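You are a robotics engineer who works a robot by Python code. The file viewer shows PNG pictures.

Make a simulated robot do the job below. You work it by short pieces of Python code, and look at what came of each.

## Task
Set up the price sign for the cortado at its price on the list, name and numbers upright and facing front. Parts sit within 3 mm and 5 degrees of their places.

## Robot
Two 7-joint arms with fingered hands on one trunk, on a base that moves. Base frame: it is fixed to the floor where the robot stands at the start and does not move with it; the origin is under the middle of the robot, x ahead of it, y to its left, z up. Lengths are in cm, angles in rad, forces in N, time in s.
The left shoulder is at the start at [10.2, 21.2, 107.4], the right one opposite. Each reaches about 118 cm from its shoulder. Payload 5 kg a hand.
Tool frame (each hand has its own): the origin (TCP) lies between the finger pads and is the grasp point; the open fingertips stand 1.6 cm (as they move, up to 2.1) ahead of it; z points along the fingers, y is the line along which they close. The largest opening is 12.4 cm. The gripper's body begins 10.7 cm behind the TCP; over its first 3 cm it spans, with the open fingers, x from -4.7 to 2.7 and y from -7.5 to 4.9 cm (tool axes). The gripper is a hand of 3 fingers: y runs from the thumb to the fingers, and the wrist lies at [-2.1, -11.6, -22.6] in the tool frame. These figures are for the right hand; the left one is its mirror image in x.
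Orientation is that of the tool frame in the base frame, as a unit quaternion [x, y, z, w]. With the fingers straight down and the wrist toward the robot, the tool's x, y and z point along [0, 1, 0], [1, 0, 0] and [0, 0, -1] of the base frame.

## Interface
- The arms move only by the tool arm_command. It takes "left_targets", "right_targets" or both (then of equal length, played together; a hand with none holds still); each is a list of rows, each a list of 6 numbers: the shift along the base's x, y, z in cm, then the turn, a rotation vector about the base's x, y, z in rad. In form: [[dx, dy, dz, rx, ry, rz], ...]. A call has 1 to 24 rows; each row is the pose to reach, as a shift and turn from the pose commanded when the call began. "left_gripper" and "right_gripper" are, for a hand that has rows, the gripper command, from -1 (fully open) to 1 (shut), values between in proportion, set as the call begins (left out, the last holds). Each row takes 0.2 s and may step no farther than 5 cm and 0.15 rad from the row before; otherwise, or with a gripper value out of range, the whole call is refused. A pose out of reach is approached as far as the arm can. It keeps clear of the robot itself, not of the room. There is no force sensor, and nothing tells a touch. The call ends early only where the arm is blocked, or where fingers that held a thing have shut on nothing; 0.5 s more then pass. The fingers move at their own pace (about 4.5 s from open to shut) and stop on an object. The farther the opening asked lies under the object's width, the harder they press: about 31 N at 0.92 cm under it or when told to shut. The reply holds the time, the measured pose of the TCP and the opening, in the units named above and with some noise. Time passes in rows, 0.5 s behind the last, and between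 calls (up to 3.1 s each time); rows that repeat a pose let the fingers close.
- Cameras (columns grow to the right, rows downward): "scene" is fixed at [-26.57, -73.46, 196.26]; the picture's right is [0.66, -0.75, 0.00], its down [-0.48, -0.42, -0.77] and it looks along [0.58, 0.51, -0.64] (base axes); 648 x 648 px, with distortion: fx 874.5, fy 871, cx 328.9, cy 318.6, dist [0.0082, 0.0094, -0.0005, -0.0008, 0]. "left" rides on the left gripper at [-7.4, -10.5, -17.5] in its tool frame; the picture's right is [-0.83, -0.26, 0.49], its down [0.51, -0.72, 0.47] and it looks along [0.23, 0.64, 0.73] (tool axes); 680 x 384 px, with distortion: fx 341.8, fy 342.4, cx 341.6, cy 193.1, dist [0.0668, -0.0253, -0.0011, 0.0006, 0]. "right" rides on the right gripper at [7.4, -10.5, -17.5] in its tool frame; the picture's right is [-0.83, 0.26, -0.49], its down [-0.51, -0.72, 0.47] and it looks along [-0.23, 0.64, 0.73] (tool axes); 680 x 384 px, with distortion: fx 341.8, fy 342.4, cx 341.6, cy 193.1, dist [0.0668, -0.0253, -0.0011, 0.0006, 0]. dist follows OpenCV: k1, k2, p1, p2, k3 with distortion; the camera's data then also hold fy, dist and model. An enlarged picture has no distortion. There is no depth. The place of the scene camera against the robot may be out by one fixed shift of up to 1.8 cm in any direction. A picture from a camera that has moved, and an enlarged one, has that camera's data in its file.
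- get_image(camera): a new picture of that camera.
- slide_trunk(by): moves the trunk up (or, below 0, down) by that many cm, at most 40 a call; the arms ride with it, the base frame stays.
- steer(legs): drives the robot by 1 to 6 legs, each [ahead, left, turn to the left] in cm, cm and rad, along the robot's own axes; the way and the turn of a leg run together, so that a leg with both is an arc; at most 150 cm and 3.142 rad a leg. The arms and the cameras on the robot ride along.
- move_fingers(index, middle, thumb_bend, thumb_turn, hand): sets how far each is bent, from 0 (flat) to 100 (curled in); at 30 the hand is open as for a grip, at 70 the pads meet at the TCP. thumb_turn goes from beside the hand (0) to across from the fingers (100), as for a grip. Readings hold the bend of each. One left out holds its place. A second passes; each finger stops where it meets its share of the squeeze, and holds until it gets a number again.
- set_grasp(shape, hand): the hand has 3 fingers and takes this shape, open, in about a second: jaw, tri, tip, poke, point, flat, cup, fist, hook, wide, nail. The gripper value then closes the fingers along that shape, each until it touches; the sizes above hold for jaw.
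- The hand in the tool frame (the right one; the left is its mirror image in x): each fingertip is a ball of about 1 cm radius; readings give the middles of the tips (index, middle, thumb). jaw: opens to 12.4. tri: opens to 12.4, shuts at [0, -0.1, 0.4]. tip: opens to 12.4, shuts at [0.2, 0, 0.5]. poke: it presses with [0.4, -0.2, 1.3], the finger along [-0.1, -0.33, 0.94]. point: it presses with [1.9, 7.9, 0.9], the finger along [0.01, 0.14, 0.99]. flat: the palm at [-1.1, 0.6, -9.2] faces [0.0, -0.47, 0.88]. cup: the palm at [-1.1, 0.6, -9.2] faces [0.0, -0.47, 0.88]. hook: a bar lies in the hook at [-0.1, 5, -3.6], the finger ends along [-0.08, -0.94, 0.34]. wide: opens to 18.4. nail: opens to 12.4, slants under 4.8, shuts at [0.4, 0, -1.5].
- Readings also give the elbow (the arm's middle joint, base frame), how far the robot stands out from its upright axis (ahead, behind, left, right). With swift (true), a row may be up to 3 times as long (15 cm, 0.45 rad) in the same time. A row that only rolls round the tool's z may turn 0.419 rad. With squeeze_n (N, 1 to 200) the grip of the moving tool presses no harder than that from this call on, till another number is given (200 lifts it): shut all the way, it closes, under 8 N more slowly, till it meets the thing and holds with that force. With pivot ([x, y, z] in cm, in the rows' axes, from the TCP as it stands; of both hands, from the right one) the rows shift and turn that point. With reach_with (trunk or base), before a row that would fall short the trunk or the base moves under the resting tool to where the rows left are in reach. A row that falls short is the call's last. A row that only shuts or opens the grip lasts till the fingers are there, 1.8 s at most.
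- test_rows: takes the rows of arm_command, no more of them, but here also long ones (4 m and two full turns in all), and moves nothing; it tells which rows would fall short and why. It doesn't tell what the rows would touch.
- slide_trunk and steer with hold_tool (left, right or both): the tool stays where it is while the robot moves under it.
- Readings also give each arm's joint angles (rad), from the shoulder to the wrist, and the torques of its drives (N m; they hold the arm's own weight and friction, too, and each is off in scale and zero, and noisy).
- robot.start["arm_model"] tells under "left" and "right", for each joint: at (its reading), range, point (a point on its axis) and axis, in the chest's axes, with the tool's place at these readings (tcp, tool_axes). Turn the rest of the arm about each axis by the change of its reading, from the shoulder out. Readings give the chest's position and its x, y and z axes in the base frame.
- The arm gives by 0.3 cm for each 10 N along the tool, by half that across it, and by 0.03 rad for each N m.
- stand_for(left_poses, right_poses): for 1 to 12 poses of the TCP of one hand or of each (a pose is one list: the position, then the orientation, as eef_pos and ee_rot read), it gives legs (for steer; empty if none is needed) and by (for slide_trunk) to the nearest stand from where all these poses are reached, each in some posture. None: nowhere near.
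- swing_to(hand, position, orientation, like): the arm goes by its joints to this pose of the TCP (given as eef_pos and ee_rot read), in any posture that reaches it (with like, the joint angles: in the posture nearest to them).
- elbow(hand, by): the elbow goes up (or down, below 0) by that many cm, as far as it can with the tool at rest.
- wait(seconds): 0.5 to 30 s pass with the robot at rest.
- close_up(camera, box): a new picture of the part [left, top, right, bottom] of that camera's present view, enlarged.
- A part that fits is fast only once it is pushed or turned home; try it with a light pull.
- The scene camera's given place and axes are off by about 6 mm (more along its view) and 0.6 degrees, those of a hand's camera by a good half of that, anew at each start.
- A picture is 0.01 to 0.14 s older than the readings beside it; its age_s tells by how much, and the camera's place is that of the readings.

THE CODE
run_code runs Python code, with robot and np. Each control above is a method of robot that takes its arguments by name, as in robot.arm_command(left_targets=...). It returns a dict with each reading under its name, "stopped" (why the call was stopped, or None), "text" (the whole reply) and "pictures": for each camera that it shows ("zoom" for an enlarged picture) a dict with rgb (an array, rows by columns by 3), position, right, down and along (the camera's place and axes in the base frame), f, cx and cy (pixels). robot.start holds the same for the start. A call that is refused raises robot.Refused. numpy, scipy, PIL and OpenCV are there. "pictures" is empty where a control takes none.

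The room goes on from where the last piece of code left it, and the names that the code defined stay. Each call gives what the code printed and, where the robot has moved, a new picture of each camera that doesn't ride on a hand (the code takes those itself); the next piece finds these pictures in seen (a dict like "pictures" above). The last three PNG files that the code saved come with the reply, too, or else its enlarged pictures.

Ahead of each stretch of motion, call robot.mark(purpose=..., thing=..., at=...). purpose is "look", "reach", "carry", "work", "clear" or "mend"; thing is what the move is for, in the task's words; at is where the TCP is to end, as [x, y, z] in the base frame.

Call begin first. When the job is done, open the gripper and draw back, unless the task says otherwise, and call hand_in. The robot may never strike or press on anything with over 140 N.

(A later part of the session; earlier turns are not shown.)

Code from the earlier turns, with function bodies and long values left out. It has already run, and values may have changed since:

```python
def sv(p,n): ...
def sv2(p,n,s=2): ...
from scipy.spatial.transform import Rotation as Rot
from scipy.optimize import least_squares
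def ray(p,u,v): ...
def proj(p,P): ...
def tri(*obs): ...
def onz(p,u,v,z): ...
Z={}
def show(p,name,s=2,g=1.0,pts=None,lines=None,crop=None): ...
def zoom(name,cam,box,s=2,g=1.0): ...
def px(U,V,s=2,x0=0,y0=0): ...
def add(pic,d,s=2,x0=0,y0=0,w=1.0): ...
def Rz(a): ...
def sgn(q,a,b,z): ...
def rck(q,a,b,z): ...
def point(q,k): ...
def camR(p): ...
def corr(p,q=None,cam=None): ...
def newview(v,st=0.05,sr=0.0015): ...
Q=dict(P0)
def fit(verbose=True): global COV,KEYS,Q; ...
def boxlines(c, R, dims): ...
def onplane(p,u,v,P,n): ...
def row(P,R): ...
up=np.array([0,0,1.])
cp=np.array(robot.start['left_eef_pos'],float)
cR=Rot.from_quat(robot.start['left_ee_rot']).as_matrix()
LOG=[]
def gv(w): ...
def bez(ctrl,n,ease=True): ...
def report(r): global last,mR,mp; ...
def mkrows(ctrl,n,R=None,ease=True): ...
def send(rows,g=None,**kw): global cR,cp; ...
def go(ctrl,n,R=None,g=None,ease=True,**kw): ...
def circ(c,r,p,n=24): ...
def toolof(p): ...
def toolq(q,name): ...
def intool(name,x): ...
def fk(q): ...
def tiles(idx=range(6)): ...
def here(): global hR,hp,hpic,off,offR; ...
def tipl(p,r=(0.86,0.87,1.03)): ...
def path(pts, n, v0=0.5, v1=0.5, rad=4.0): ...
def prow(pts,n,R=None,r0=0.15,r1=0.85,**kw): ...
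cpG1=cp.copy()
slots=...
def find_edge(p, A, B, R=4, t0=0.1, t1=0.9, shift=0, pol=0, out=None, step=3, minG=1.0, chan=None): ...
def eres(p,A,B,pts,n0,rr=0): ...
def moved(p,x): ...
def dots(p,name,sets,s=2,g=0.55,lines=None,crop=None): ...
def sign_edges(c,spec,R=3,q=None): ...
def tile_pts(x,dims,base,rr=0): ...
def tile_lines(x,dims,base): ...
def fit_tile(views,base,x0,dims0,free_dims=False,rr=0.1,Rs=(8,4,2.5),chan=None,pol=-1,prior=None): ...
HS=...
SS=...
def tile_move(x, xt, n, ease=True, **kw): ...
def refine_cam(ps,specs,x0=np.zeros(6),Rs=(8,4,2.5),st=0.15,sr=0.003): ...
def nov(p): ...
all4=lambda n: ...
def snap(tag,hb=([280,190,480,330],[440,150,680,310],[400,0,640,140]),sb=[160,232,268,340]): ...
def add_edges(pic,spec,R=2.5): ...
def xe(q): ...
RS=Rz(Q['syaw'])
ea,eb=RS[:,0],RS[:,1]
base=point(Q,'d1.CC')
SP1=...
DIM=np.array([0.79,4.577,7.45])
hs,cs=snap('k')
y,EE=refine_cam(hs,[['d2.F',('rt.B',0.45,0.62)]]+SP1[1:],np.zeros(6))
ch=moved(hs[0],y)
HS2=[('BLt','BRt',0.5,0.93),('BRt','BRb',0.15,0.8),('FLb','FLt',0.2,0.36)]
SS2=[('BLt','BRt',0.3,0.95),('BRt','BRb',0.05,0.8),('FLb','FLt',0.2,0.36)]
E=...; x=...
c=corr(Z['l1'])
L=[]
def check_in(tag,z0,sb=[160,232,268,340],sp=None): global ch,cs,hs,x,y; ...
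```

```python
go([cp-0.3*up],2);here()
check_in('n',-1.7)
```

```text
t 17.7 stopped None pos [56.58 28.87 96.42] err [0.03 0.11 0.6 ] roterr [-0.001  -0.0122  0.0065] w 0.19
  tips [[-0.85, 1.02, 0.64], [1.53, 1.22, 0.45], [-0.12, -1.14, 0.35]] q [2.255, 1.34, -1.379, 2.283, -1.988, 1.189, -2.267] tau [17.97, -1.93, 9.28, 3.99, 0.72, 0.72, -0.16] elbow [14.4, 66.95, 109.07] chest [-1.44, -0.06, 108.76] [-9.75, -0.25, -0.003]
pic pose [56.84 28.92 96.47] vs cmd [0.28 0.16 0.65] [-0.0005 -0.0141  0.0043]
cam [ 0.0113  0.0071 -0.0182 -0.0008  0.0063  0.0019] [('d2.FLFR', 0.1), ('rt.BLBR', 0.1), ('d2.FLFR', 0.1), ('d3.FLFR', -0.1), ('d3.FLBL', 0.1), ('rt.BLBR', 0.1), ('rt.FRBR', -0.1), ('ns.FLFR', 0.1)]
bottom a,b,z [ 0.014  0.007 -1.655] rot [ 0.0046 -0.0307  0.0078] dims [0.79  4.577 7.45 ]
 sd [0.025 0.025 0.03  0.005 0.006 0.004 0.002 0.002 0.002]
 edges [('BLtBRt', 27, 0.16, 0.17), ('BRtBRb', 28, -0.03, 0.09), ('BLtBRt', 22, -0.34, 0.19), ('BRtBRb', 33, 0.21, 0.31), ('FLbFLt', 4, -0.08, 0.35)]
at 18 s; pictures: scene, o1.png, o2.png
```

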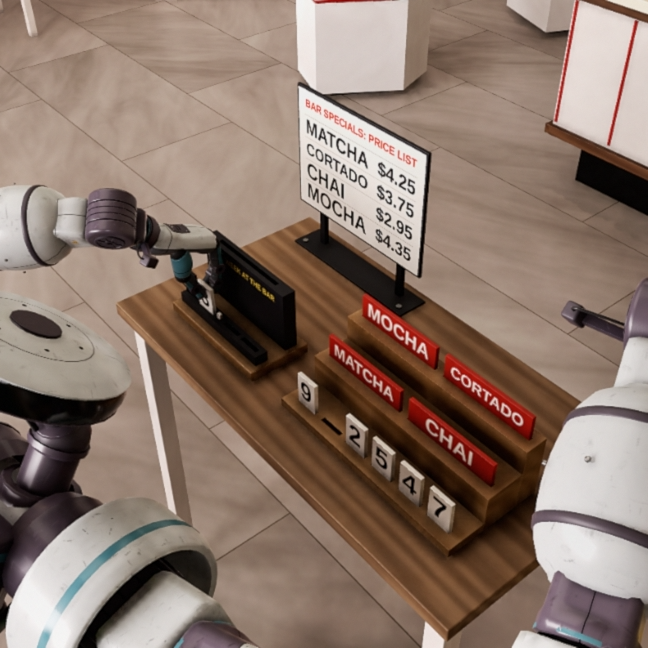

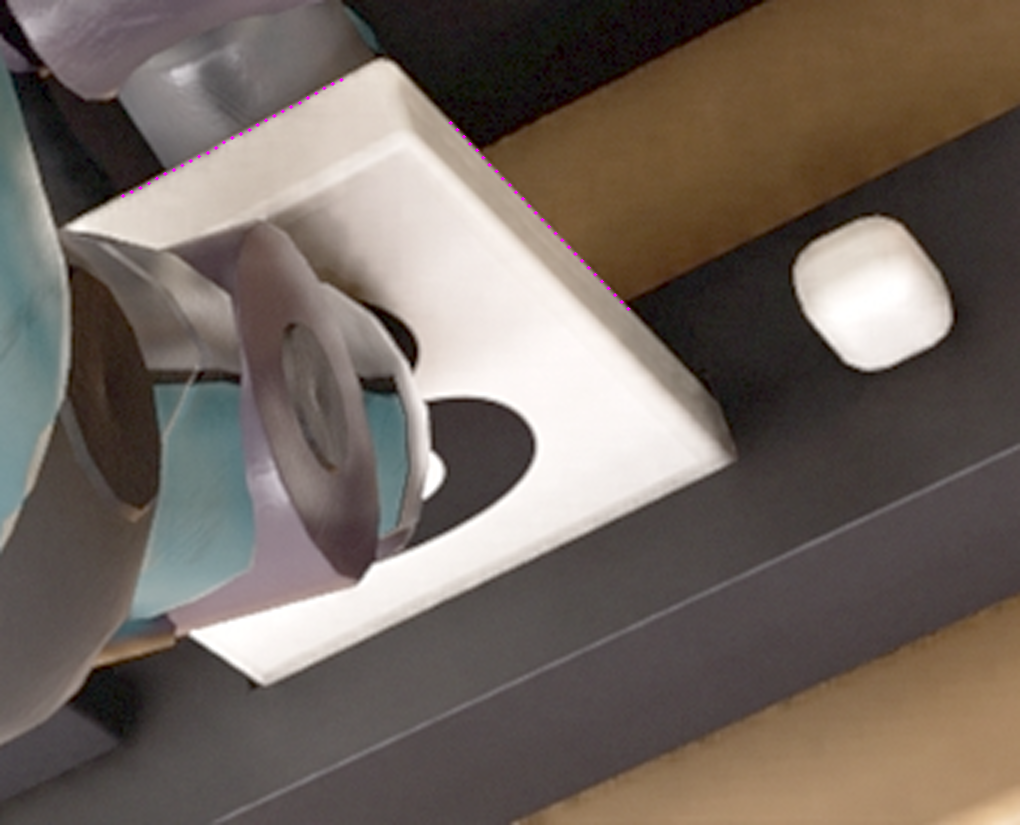

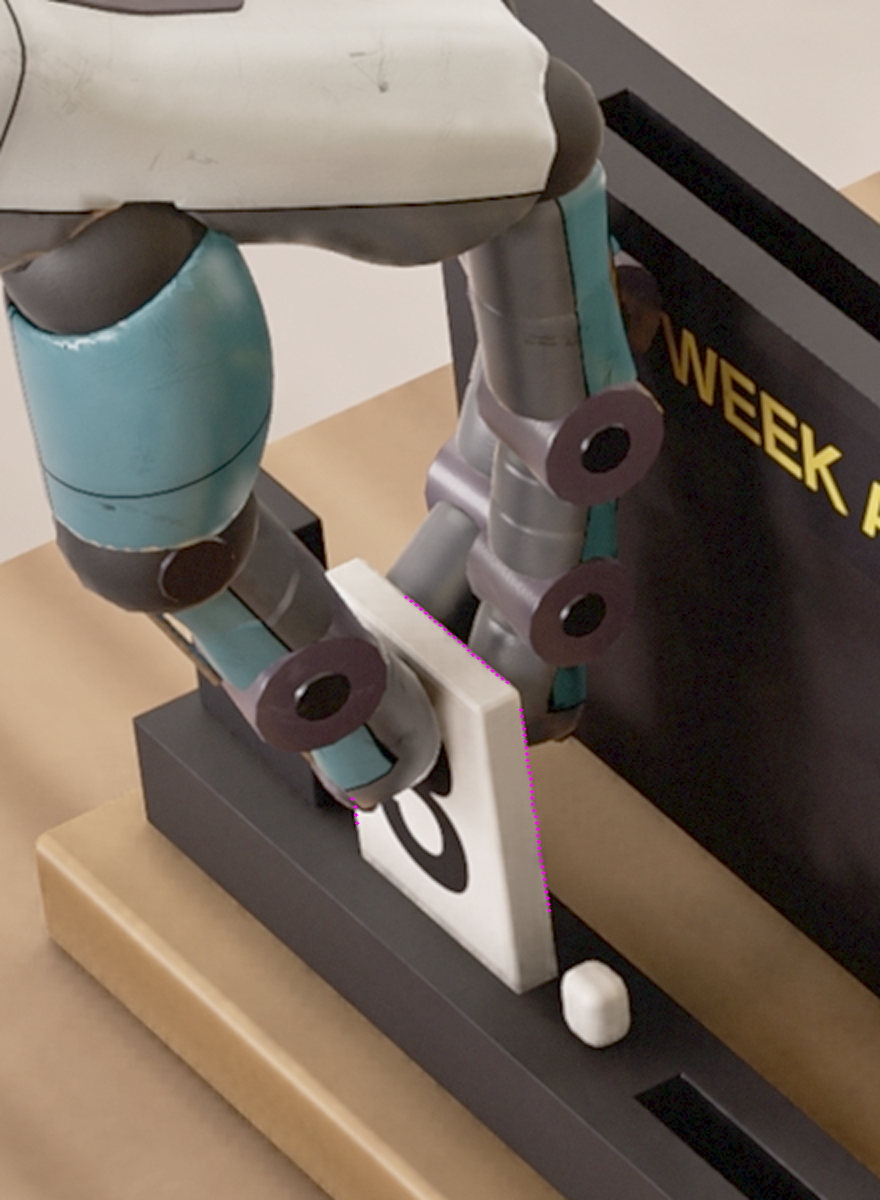

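```python
cRG=cR.copy()
def release(unload,w=1.3,lean=-0.06):
    rows=[[float(v) for v in np.r_[z*up+a*ea,lean*f*eb]] for z,a,f in[(unload*.75,-0.08,.6),(unload,-0.12,1),(unload+.6,-0.12,1),(unload+1.8,-0.12,1),(unload+3.5,-0.15,1)]]
    return send(rows,gv(w))
robot.mark(purpose='clear',thing='digit 3',at=[float(v) for v in hp+3.5*up])
release(0.6)
A7=cpG1+point(Q,'k5.CC')-point(Q,'k1.CC')
rows=prow([cp+4*up-1.0*ea,np.r_[A7[:2],cp[2]+3],A7],23,cRG,v0=1.2,v1=0.5,rad=3.0)
t=robot.test_rows(left_targets=rows)['text'];print(t)
print(np.array(rows)[:,:3].round(1).tolist())
if t.startswith('every') and not last['stopped']:
    robot.mark(purpose='reach',thing='digit 7',at=[float(v) for v in A7+[.2,.1,0]])
    send(rows,gv(2.4));here()
    p=zoom('g1_','left',[280,190,480,330],0);c=corr(p);show(c,'g1',2,0.65,lines=tipl(c)+tiles([5]))
    p=zoom('g2_','scene',[390,430,498,538],0);c=corr(p);show(c,'g2',2,0.55,lines=tipl(c)+tiles([5]))
p=zoom('g3_','scene',[165,245,273,353],0);c=corr(p);show(c,'g3',2,0.55,lines=tile_lines(np.array([0,0,-1.65,0,0,0]),DIM,base))
```

```text
t 19.2 stopped None pos [56.56 28.8  99.94] err [0.15 0.01 0.02] roterr [-0.0001 -0.0007  0.0049] w 1.37
  tips [[-0.89, 1.74, 0.45], [1.48, 1.71, 0.41], [0.0, -1.77, 0.38]] q [2.318, 1.349, -1.374, 2.292, -1.967, 1.194, -2.265] tau [24.73, -4.07, 15.12, 1.04, -0.65, -0.38, -0.02] elbow [13.92, 67.07, 109.86] chest [-1.4, -0.02, 108.76] [-9.75, -0.25, -0.003]
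every row is in reach
left fingertips at the last pose, as now bent (base frame): [[47.7, -34.1, 94.3], [48.1, -31.8, 94.3], [44.4, -32.8, 93.9]]
[[-0.3, 0.1, 1.2], [-0.6, -0.0, 2.5], [-1.1, -1.4, 3.5], [-1.5, -3.6, 3.9], [-2.0, -6.5, 3.9], [-2.6, -10.2, 3.8], [-3.2, -14.7, 3.8], [-3.9, -19.2, 3.7], [-4.6, -23.7, 3.6], [-5.3, -28.2, 3.5], [-6.0, -32.7, 3.5], [-6.6, -37.1, 3.4], [-7.3, -41.5, 3.3], [-7.9, -45.8, 3.3], [-8.6, -50.2, 3.2], [-9.3, -54.5, 3.1], [-9.9, -58.6, 2.9], [-10.3, -61.5, 1.4], [-10.4, -62.0, -1.0], [-10.4, -62.0, -2.9], [-10.4, -62.0, -4.1], [-10.4, -62.0, -4.9], [-10.4, -62.0, -5.4]]
t 24.5 stopped None pos [ 46.03 -32.97  94.45] err [ 0.01  0.19 -0.05] roterr [-0.     -0.0039  0.0021] w 2.29
  tips [[-0.78, 2.2, 0.52], [1.42, 2.23, 0.38], [-0.09, -2.33, 0.37]] q [2.506, -0.089, -1.613, 1.901, -2.073, 1.62, -1.283] tau [36.51, 5.88, 16.32, -0.43, -1.16, 0.85, -0.07] elbow [45.76, 13.29, 120.84] chest [-1.37, 0.04, 108.79] [-9.75, -0.25, -0.003]
pic pose [ 46.15 -33.03  94.65] vs cmd [0.13 0.14 0.15] [ 0.0016 -0.0062  0.0017]
at 24 s; pictures: scene, g1.png, g2.png, g3.png
```

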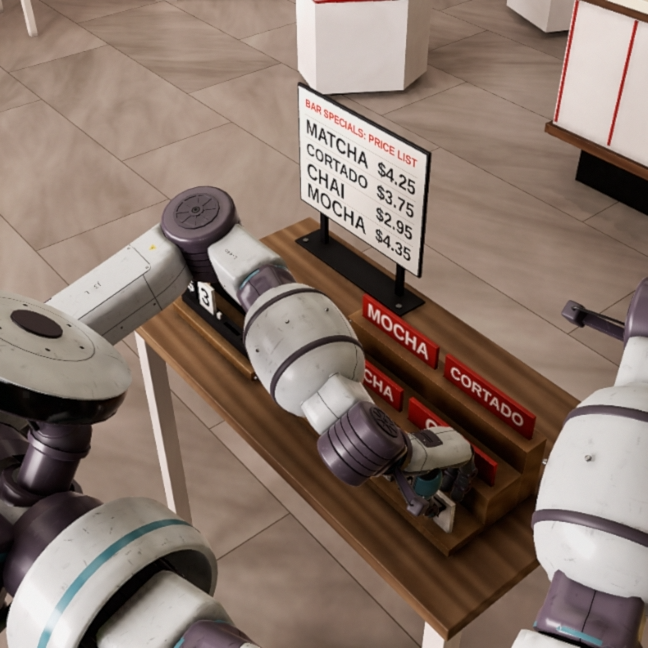

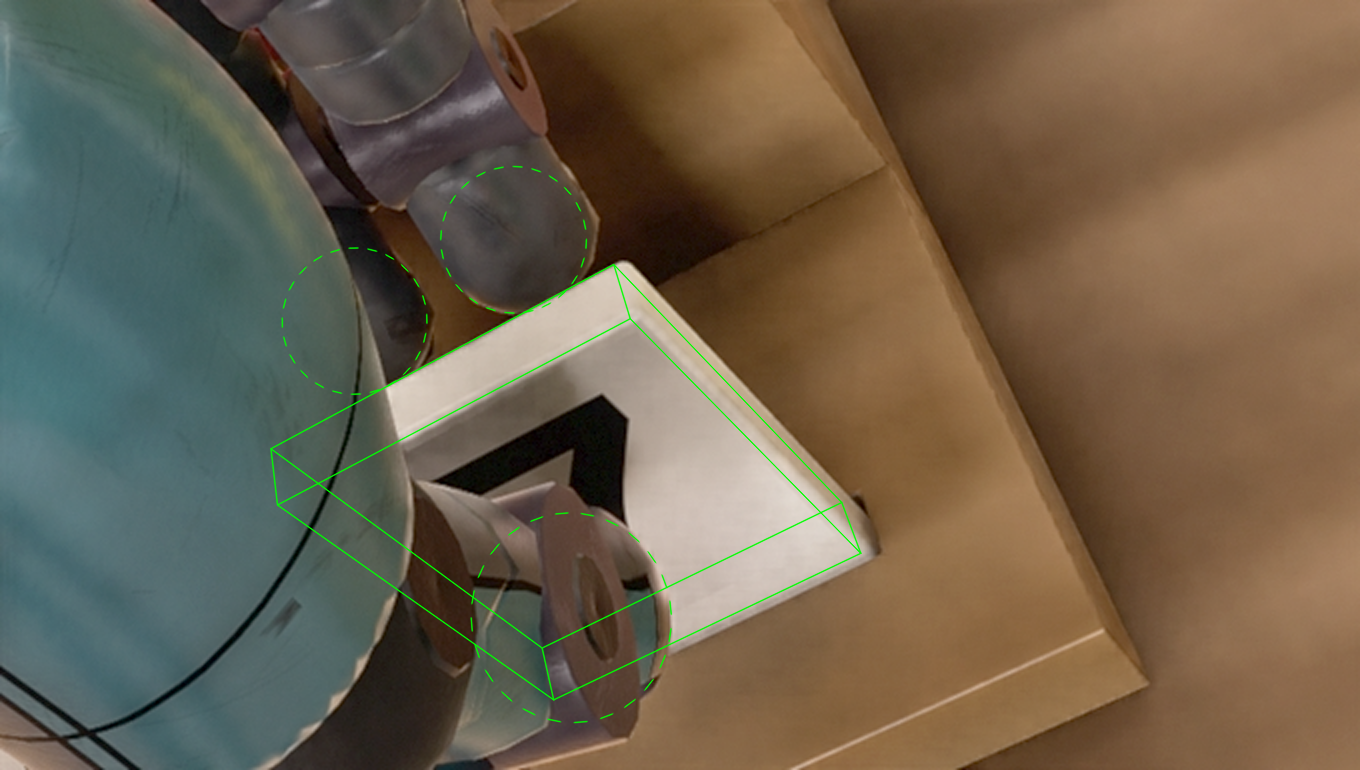

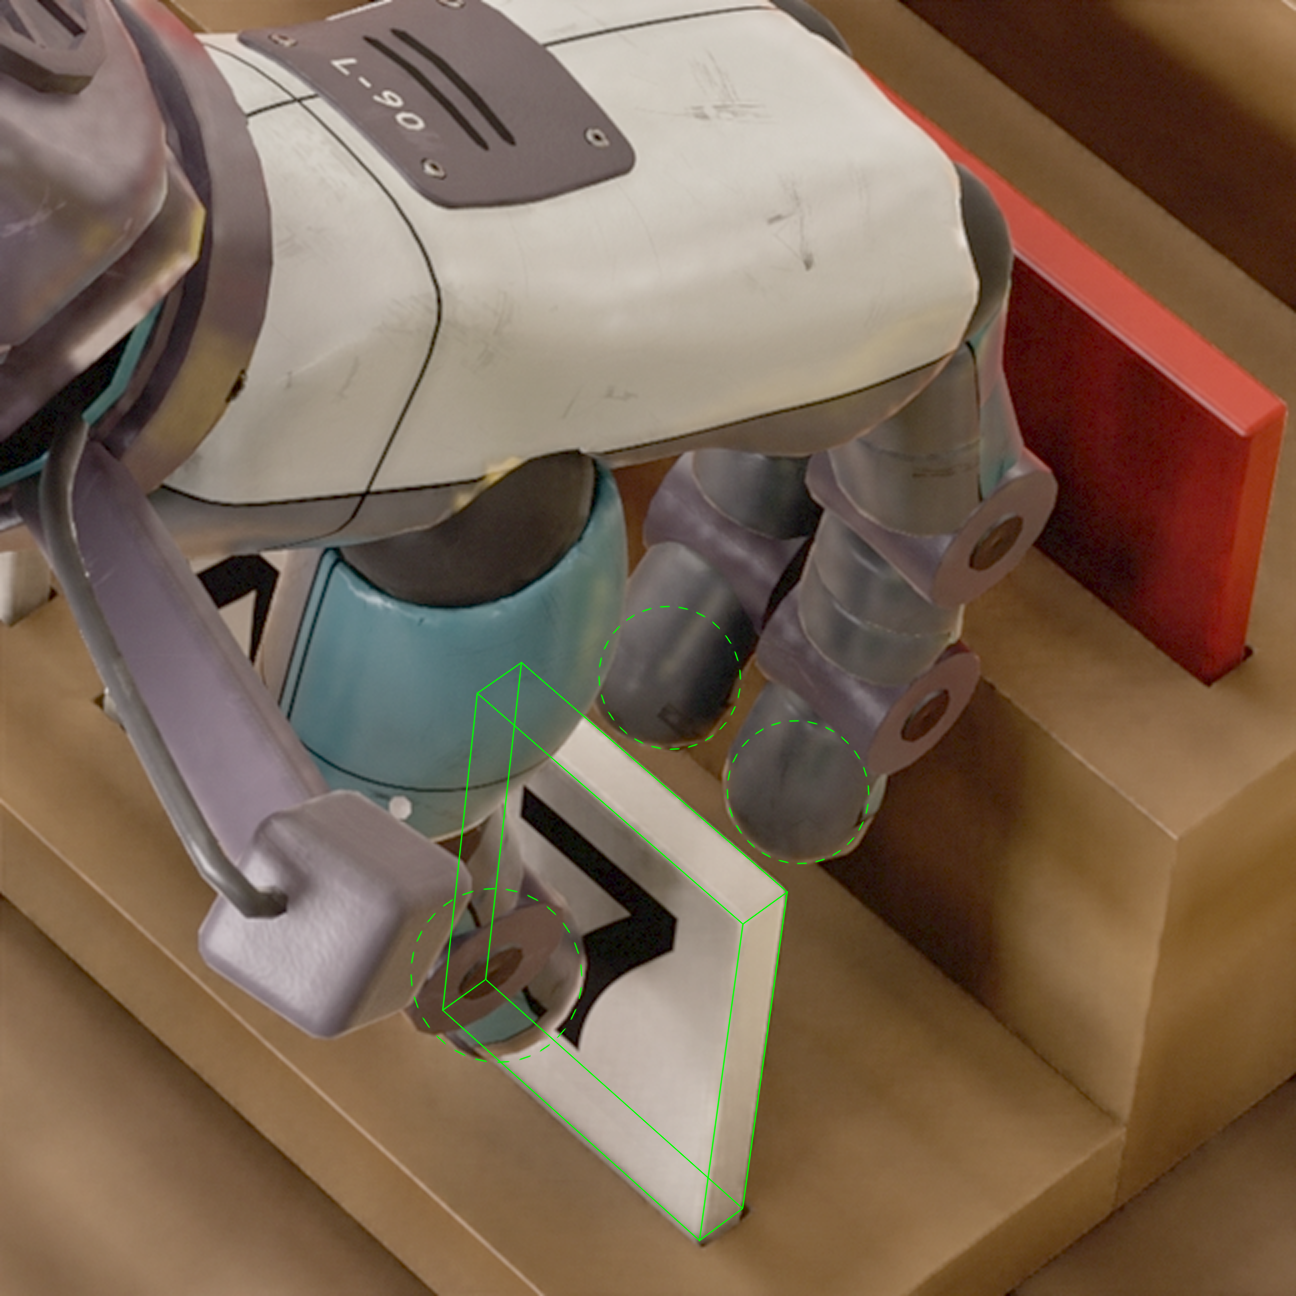

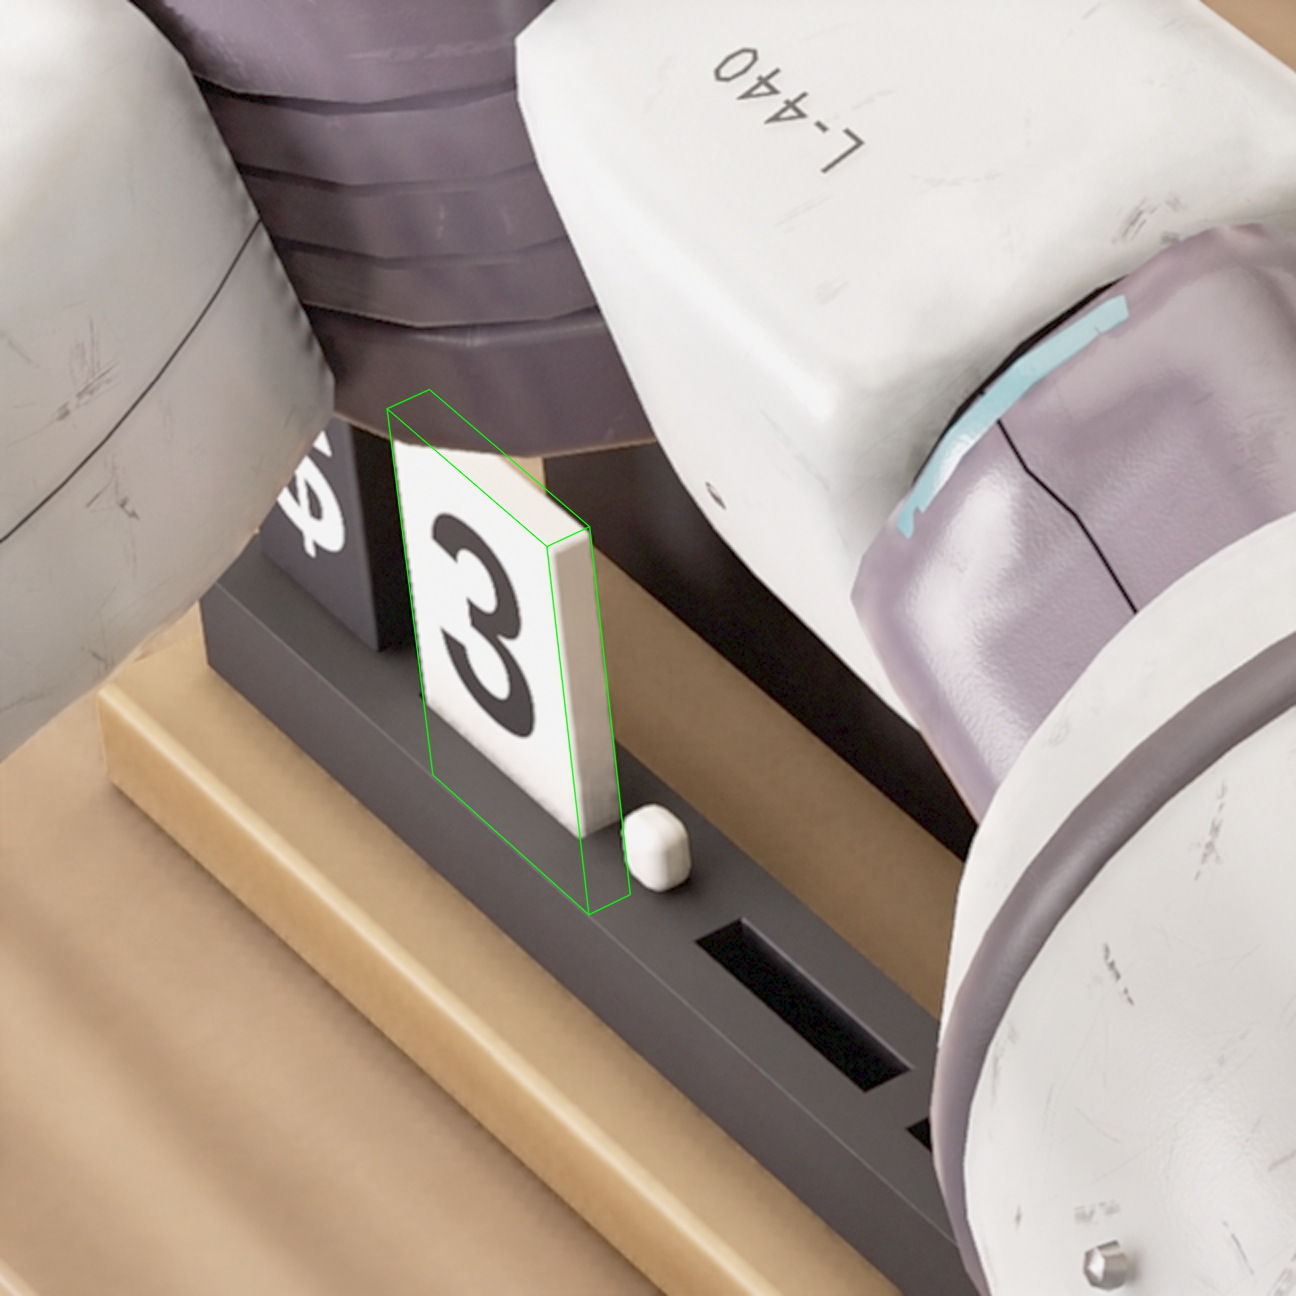

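```python
cpJ=[l[0] for l in LOG if l[2]['time_s']==14.8][0]+0.04*eb-0.438*up-point(Q,'d1.CC')
r=send([[0.]*6],1.0,squeeze_n=15)
Bc=cpJ+point(Q,'d2.CC')+0.6*up
rows=prow([cp+11*up,np.r_[Bc[:2],cp[2]+11],Bc],24,v0=0.6,v1=0.5,rad=3.0)
print(np.array(rows)[:,:3].round(1).tolist())
t=robot.test_rows(left_targets=rows)['text'];print(t)
def measure(tag,z0,sb,sp,H=HS,S=SS):
    global hs,cs,ch,x,y
    hs,cs=snap(tag,sb=sb)
    y,EE=refine_cam(hs,sp,np.zeros(6),Rs=(10,5,2.5));ch=moved(hs[0],y)
    # start from the tile's place in the hand camera as at the first digit
    M=camR(ch);x0=np.r_[RS.T@(ch['position']+M@TC[0]-base),Rot.from_matrix(RS.T@M@TC[1]).as_rotvec()];print('x0',x0.round(3))
    x,E=fit_tile([(ch,H),(cs,S)],base,x0,DIM,Rs=(5,3,2.5))
    dots(ch,'o1',[e[3] for e in E if e[0] is ch]+[e[3] for e in EE if e[0] is hs[0]],3,lines=tile_lines(x,x[6:],base)+slots(),crop=(180,110,680,385))
    dots(cs,'o2',[e[3] for e in E if e[0] is cs],2,lines=tile_lines(x,x[6:],base),crop=(0,40,520,600))
_h=[corr(Z[f'jh{i}']) for i in range(3)];_y,_=refine_cam(_h,SP1,np.zeros(6));_c=moved(_h[0],_y)
TC=(camR(_c).T@(point(Q,'d1.CC')+RS@np.array([0.003,-0.04,0.438])-_c['position']),camR(_c).T@RS@Rot.from_rotvec([-0.0005,-0.0151,0.0007]).as_matrix())
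if t.startswith('every') and not r['stopped'] and r['left_gripper_width']>0.1:
    robot.mark(purpose='carry',thing='digit 7',at=[float(v) for v in Bc-2.25*up+[.25,.1,.05]])
    send(rows);here();base=point(Q,'d2.CC')
    show(corr(hpic),'l',2,0.6,lines=slots())
    SP2=[['d2.F',('d2.R',0.1,0.6),'d3.F','d3.L',('rt.B',0.76,0.97)],['d3.F','d3.L',('rt.B',0.76,0.97),('bb.F',0.8,0.97),'rb.R'],[('ns.F',0.8,0.97),('bt.B',0.85,0.99),'bt.R']]
    measure('p',0.6,[183,251,291,359],SP2)
```

```text
t 26.2 stopped None pos [ 46.01 -32.98  94.47] err [-0.01  0.18 -0.03] roterr [-0.     -0.0039  0.0021] w 0.46
  tips [[-0.93, 1.12, 0.42], [1.52, 1.33, 0.37], [0.06, -1.08, 0.25]] q [2.506, -0.089, -1.611, 1.901, -2.072, 1.62, -1.283] tau [36.23, 6.82, 16.27, -0.55, -1.35, 1.0, -0.05] elbow [45.76, 13.29, 120.84] chest [-1.37, 0.04, 108.79] [-9.75, -0.25, -0.003]
[[0.0, 0.0, 0.6], [0.0, 0.0, 1.4], [0.0, 0.0, 2.6], [0.0, 0.0, 4.4], [0.0, 0.0, 6.8], [0.1, 0.7, 9.7], [0.7, 4.3, 10.9], [1.4, 8.5, 11.0], [2.1, 12.7, 11.0], [2.9, 16.9, 11.0], [3.6, 21.0, 11.0], [4.3, 25.2, 11.0], [5.0, 29.4, 11.0], [5.7, 33.6, 11.0], [6.4, 37.7, 11.0], [7.1, 41.9, 11.0], [7.8, 46.0, 11.0], [8.4, 49.8, 10.9], [8.9, 52.8, 10.2], [9.2, 54.0, 8.3], [9.2, 54.1, 6.7], [9.2, 54.1, 5.5], [9.2, 54.1, 4.8], [9.2, 54.1, 4.3]]
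every row is in reach
left fingertips at the last pose, as now bent (base frame): [[56.3, 20.0, 98.5], [56.8, 22.3, 98.6], [54.3, 21.2, 98.3]]
cam [-0.0004  0.1737 -0.0452  0.0006  0.0002  0.001 ] [('d1.FLFR', -0.3), ('d1.FRBR', -0.1), ('d2.FLFR', 0.5), ('rt.BLBR', 0.1), ('d2.FLFR', 0.3), ('d3.FLFR', -0.1), ('d3.FLBL', 0.1), ('rt.BLBR', 0.3), ('rt.FRBR', 0.1), ('ns.FLFR', 0.1), ('bt.BLBR', -0.1), ('bt.FRBR', -0.1)]
t 31.5 stopped None pos [55.32 21.02 98.83] err [0.15 0.12 0.06] roterr [-0.     -0.0039  0.0021] w 0.5
  tips [[-0.93, 1.12, 0.42], [1.62, 1.22, 0.34], [0.06, -1.08, 0.25]] q [2.449, 1.19, -1.52, 2.334, -1.986, 1.281, -2.073] tau [27.37, -5.46, 14.99, 0.69, -1.07, -0.33, -0.02] elbow [20.87, 64.4, 112.72] chest [-1.36, 0.04, 108.78] [-9.75, -0.25, -0.003]
pic pose [55.46 21.04 98.79] vs cmd [0.28 0.13 0.02] [ 0.0002 -0.006   0.0028]
cam [-0.0896  0.1749  0.0484  0.0047  0.0061 -0.0019] [('d2.FLFR', 0.1), ('d2.FRBR', 0.5), ('d3.FLFR', 0.1), ('d3.FLBL', 0.1), ('rt.BLBR', 0.3), ('d3.FLFR', 0.1), ('d3.FLBL', 0.3), ('rt.BLBR', 0.3), ('bb.FLFR', 0.3), ('rb.FRBR', 2.1), ('bt.BLBR', -0.1), ('bt.FRBR', -0.1)]
x0 [ 0.039  0.046  0.477 -0.007 -0.014 -0.005]
bottom a,b,z [ 0.072 -0.012  0.573] rot [-0.0041 -0.0212 -0.0277] dims [0.79  4.577 7.45 ]
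 sd [0.008 0.007 0.015 0.002 0.001 0.002 0.002 0.002 0.002]
 edges [('BLtBRt', 27, -0.45, 0.14), ('BRtBRb', 40, -0.15, 0.14), ('BRbFRb', 5, 0.14, 0.1), ('FLbFRb', 40, -0.14, 0.11), ('FLbFLt', 18, -0.44, 0.37), ('BLtBRt', 22, 0.65, 0.18), ('BRtBRb', 40, 0.09, 0.33), ('BRbFRb', 4, -0.48, 0.0), ('FLbFRb', 31, 0.11, 0.1), ('FLbFLt', 19, 0.54, 0.1)]
at 31 s; pictures: scene, l.png, o1.png, o2.png
```

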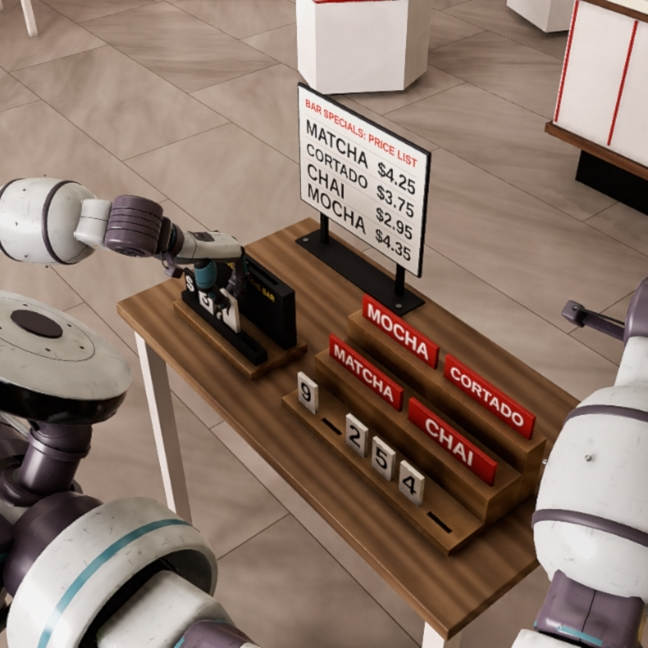

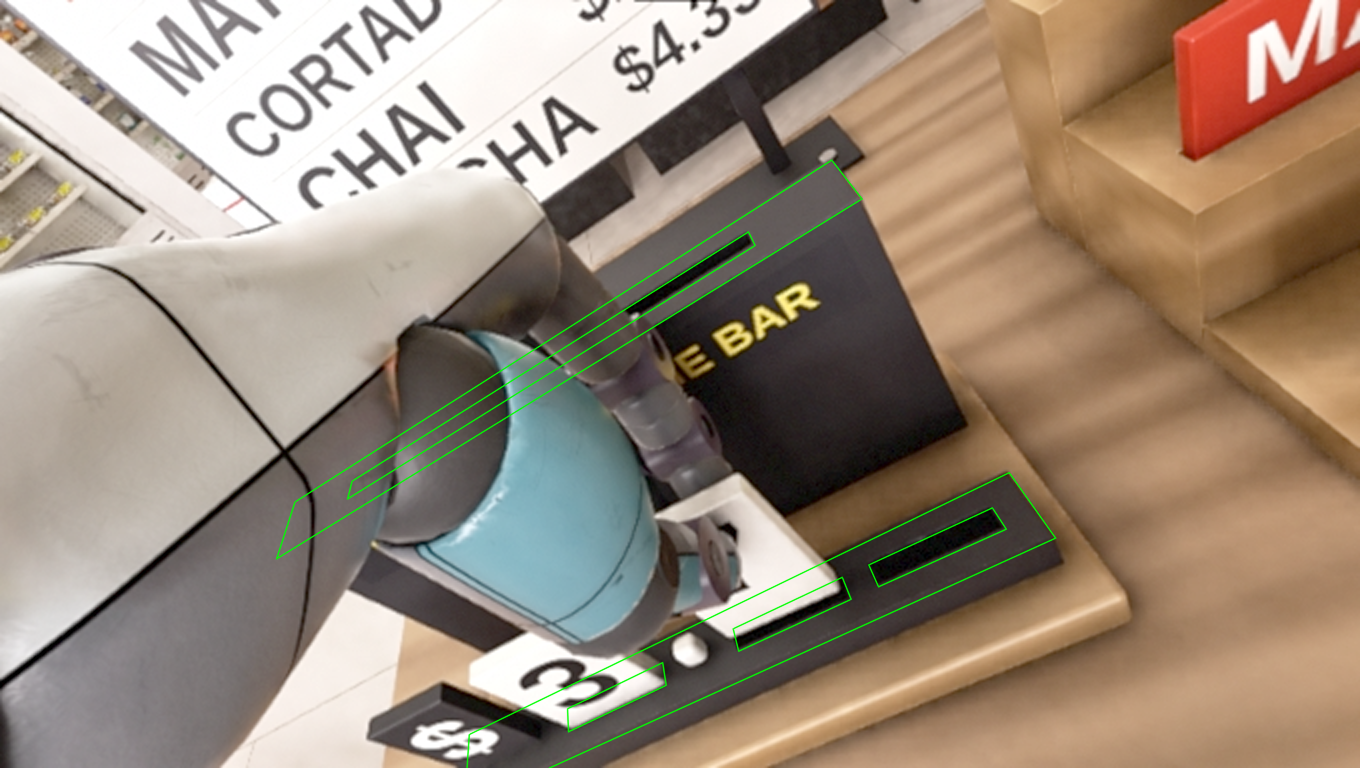

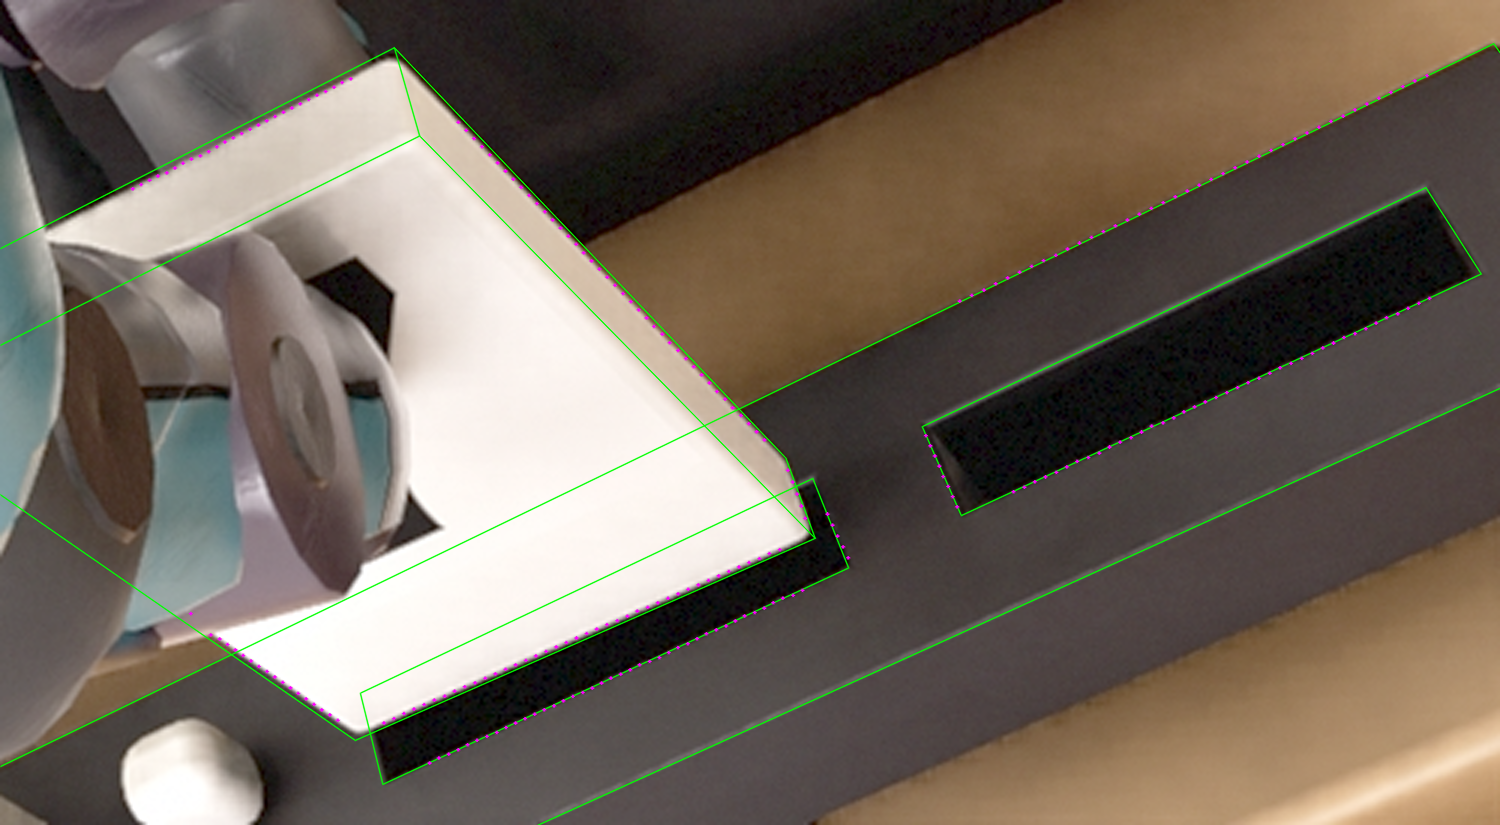

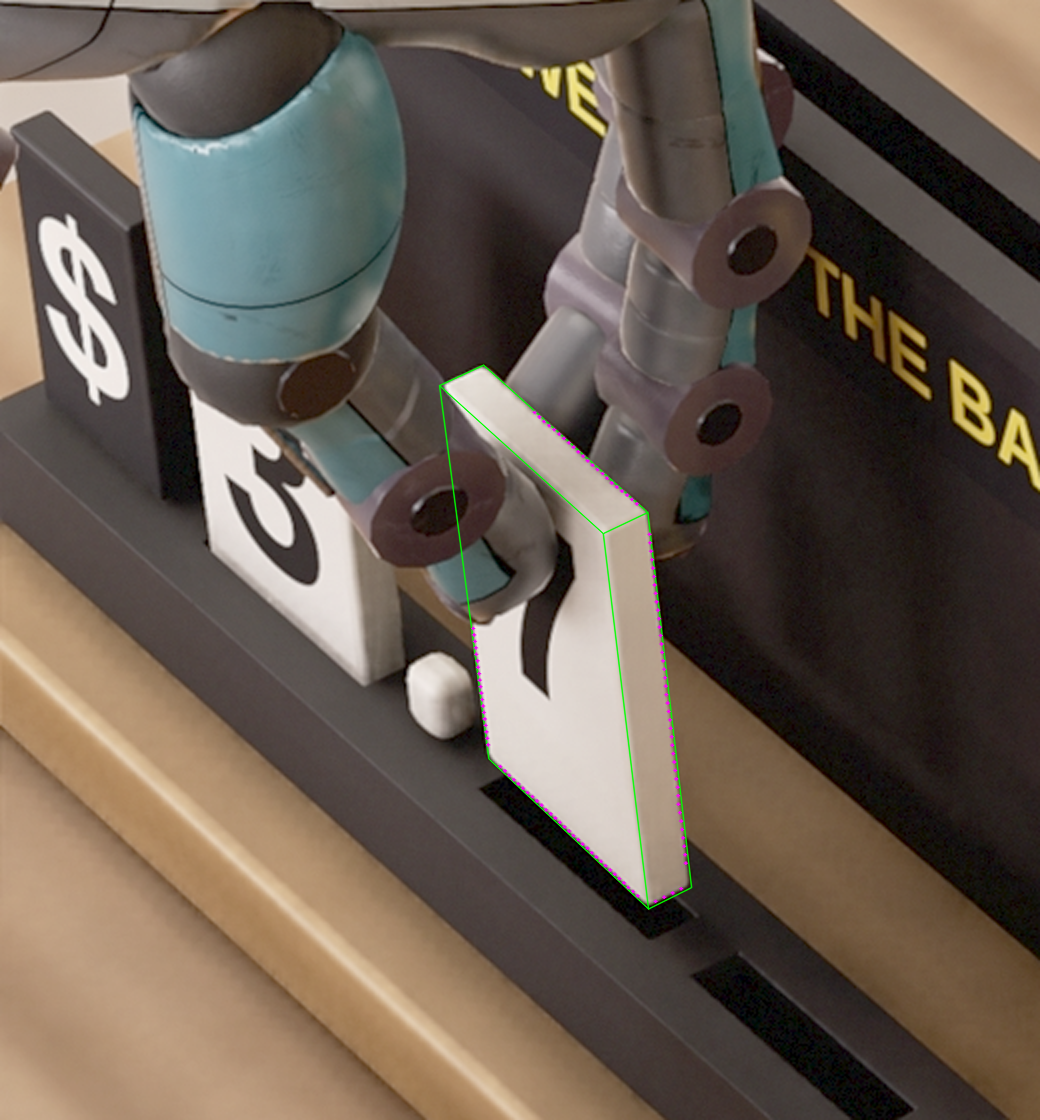

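```python
def joint(hs,sp,hviews,sviews,y0,x0,dims,free_dims=False,rr=0.1,chan=None,pol=-1,Rs=(3,2.5)):
    z=np.r_[y0,x0[:6],dims]
    for R in Rs:
        y=z[:6];V=tile_pts(z[6:12],z[12:],base,rr)
        ES=[(i,)+e for i,(p,s) in enumerate(zip(hs,sp)) for e in sign_edges(moved(p,y),s,R)]
        ET=[]
        for key,spec in list(hviews)+list(sviews):
            c=moved(hs[key],y) if isinstance(key,int) else key
            for a,b,t0,t1 in spec:
                sh=rr*c['f']/((V[a]+(V[b]-V[a])*(t0+t1)/2-c['position'])@c['along'])
                pts,n=find_edge(c,V[a],V[b],R,t0,t1,shift=sh,pol=pol,out=V['CCm'],chan=chan,minG=2)
                if len(pts):ET.append((key,a,b,pts,n))
        def parts(z):
            C=[moved(p,z[:6]) for p in hs];V=tile_pts(z[6:12],z[12:],base,rr)
            return [eres(C[i],point(Q,a),point(Q,b),pts,n) for i,a,b,pts,n in ES],[eres(C[k] if isinstance(k,int) else k,V[a],V[b],pts,n,rr) for k,a,b,pts,n in ET]
        def res(z):
            a,b=parts(z)
            return np.concatenate([r/0.4*min(1,np.sqrt(6/len(r))) for r in a+b]+[z[:3]/0.15,z[3:6]/0.004,(z[12:]-dims)/(0.3 if free_dims else 0.003),(z[6:12]-x0[:6])/np.array([1,1,1,.1,.1,.1])])
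        s=least_squares(res,z,loss='cauchy');z=s.x
    sd=np.sqrt(np.diag(np.linalg.pinv(s.jac.T@s.jac)));a,b=parts(z)
    print('cam',z[:6].round(4));print('bottom',z[6:9].round(3),'rot',z[9:12].round(4),'dims',z[12:].round(3),'sd',sd[6:].round(3))
    print([(e[1]+e[2][-2:],round(float(np.median(r)),1)) for e,r in zip(ES,a)]);print([(e[1]+e[2],len(r),round(float(np.median(r)),1),round(float(r.std()),1)) for e,r in zip(ET,b)])
    return z[:6],z[6:],ES,ET
hs=hs[:2]+[corr(zoom('ph3','left',[290,50,490,170],0))]
SP2=[['d2.F',('d2.R',0.1,0.6),'d3.F','d3.L',('rt.B',0.76,0.97)],['d3.F','d3.L',('rt.B',0.76,0.97),('bb.F',0.8,0.97)],[('ns.F',0.75,0.97),'bt.R']]
y,x,ES,ET=joint(hs,SP2,[(0,HS)],[(cs,SS)],y,x,DIM,Rs=(5,3,2.5))
```

```text
cam [-0.1239  0.0691  0.0288  0.0009  0.0069 -0.0018]
bottom [ 0.061 -0.012  0.59 ] rot [-0.0043 -0.0183 -0.0267] dims [0.79  4.576 7.449] sd [0.007 0.008 0.011 0.002 0.001 0.002 0.003 0.003 0.003]
[('d2.FLFR', 0.3), ('d2.FRBR', 0.5), ('d3.FLFR', 0.1), ('d3.FLBL', 0.3), ('rt.BLBR', 0.3), ('d3.FLFR', 0.1), ('d3.FLBL', 0.3), ('rt.BLBR', 0.3), ('bb.FLFR', 0.5), ('ns.FLFR', -0.1), ('bt.FRBR', -0.0)]
[('BLtBRt', 27, -0.1, 0.2), ('BRtBRb', 40, -0.1, 0.1), ('BRbFRb', 5, 0.1, 0.1), ('FLbFRb', 40, -0.1, 0.1), ('FLbFLt', 18, -0.2, 0.4), ('BLtBRt', 22, 0.1, 0.2), ('BRtBRb', 40, 0.1, 0.2), ('BRbFRb', 4, -0.1, 0.0), ('FLbFRb', 31, 0.1, 0.1), ('FLbFLt', 19, 0.3, 0.1)]
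at 31 s; pictures: 110_zoom.png
```

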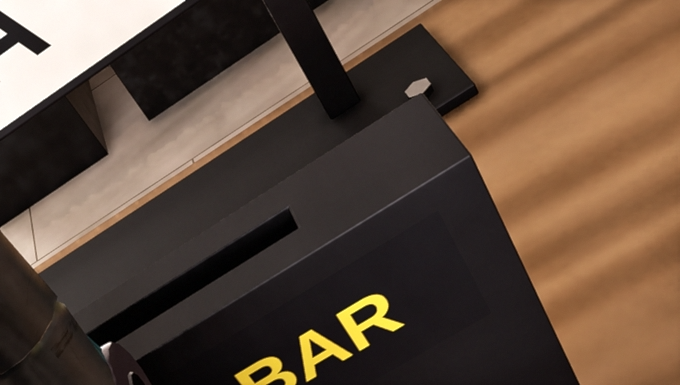

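```python
def insert_rows(x,xt,zs,fs):
    Ra=RS@Rot.from_rotvec(x[3:6]).as_matrix();rows=[]
    for z,f in zip(zs,fs):
        xi=x[:6]+(np.array(xt,float)-x[:6])*f;xi[2]=z
        dR=RS@Rot.from_rotvec(xi[3:6]).as_matrix()@Ra.T
        d=base+RS@xi[:3]+dR@(hp-base-RS@x[:3])-hp
        rows.append([float(v) for v in np.r_[d,Rot.from_matrix(dR).as_rotvec()]])
    return rows
def scene_z(tag,sb,z0,pitch,dims=None,spec=None,chan=None):
    # tile depth from the scene camera alone, the tile taken as in the slot's line
    global cs
    cs=corr(zoom(tag,'scene',sb,0));dims=DIM if dims is None else dims
    xx,E=fit_tile([(cs,spec or [('BLt','BRt',0.3,0.95),('BRt','BRb',0.05,0.62)])],base,np.array([0,0,z0,0,pitch,0]),dims,Rs=(9,4,2.5),prior=np.array([.04,.04,.5,.01,.02,.01]),chan=chan)
    dots(cs,tag,[e[3] for e in E],2,crop=(0,40,648,600));return xx
tau0=np.array(last['left_joint torques'])
send(insert_rows(x,[0,0,0,0,-0.015,0],[0.42,0.25,0.05,-0.17,-0.4],[0.6,1,1,1,1]));here()
dt=np.array(last['left_joint torques'])-tau0;print('dtau',dt.round(1))
xx=scene_z('q1',[183,251,291,359],-0.3,-0.015)
if xx[2]<-0.28 and dt[2]>-1.5:
    cpK2=cp.copy()
    robot.mark(purpose='work',thing='digit 7',at=[float(v) for v in hp-1.25*up])
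    go([cp-1.5*up],4);here();print('dtau',(np.array(last['left_joint torques'])-tau0).round(1))
    xx=scene_z('q2',[183,251,291,359],-1.6,-0.02)
```

```text
t 32.8 stopped None pos [55.1  21.   98.03] err [-0.03  0.11  0.25] roterr [ 0.0018 -0.0037  0.0099] w 0.4
  tips [[-0.93, 1.12, 0.42], [1.52, 1.28, 0.37], [0.01, -1.18, 0.42]] q [2.44, 1.183, -1.524, 2.342, -2.012, 1.306, -2.032] tau [23.82, -5.74, 11.19, 1.49, -0.13, 0.3, -0.07] elbow [20.83, 64.2, 112.53] chest [-1.45, 0.08, 108.72] [-9.75, -0.25, -0.003]
pic pose [55.21 21.04 98.09] vs cmd [0.08 0.16 0.31] [ 0.0011 -0.0063  0.0062]
dtau [-3.6 -0.3 -3.8  0.8  0.9  0.6 -0. ]
bottom a,b,z [ 0.183 -0.004 -0.059] rot [-0.001  -0.0579  0.0002] dims [0.79  4.577 7.45 ]
 sd [0.042 0.041 0.091 0.009 0.008 0.007 0.002 0.002 0.002]
 edges [('BLtBRt', 23, 0.04, 0.1), ('BRtBRb', 34, 0.03, 0.17)]
at 33 s; pictures: scene, q1.png
```

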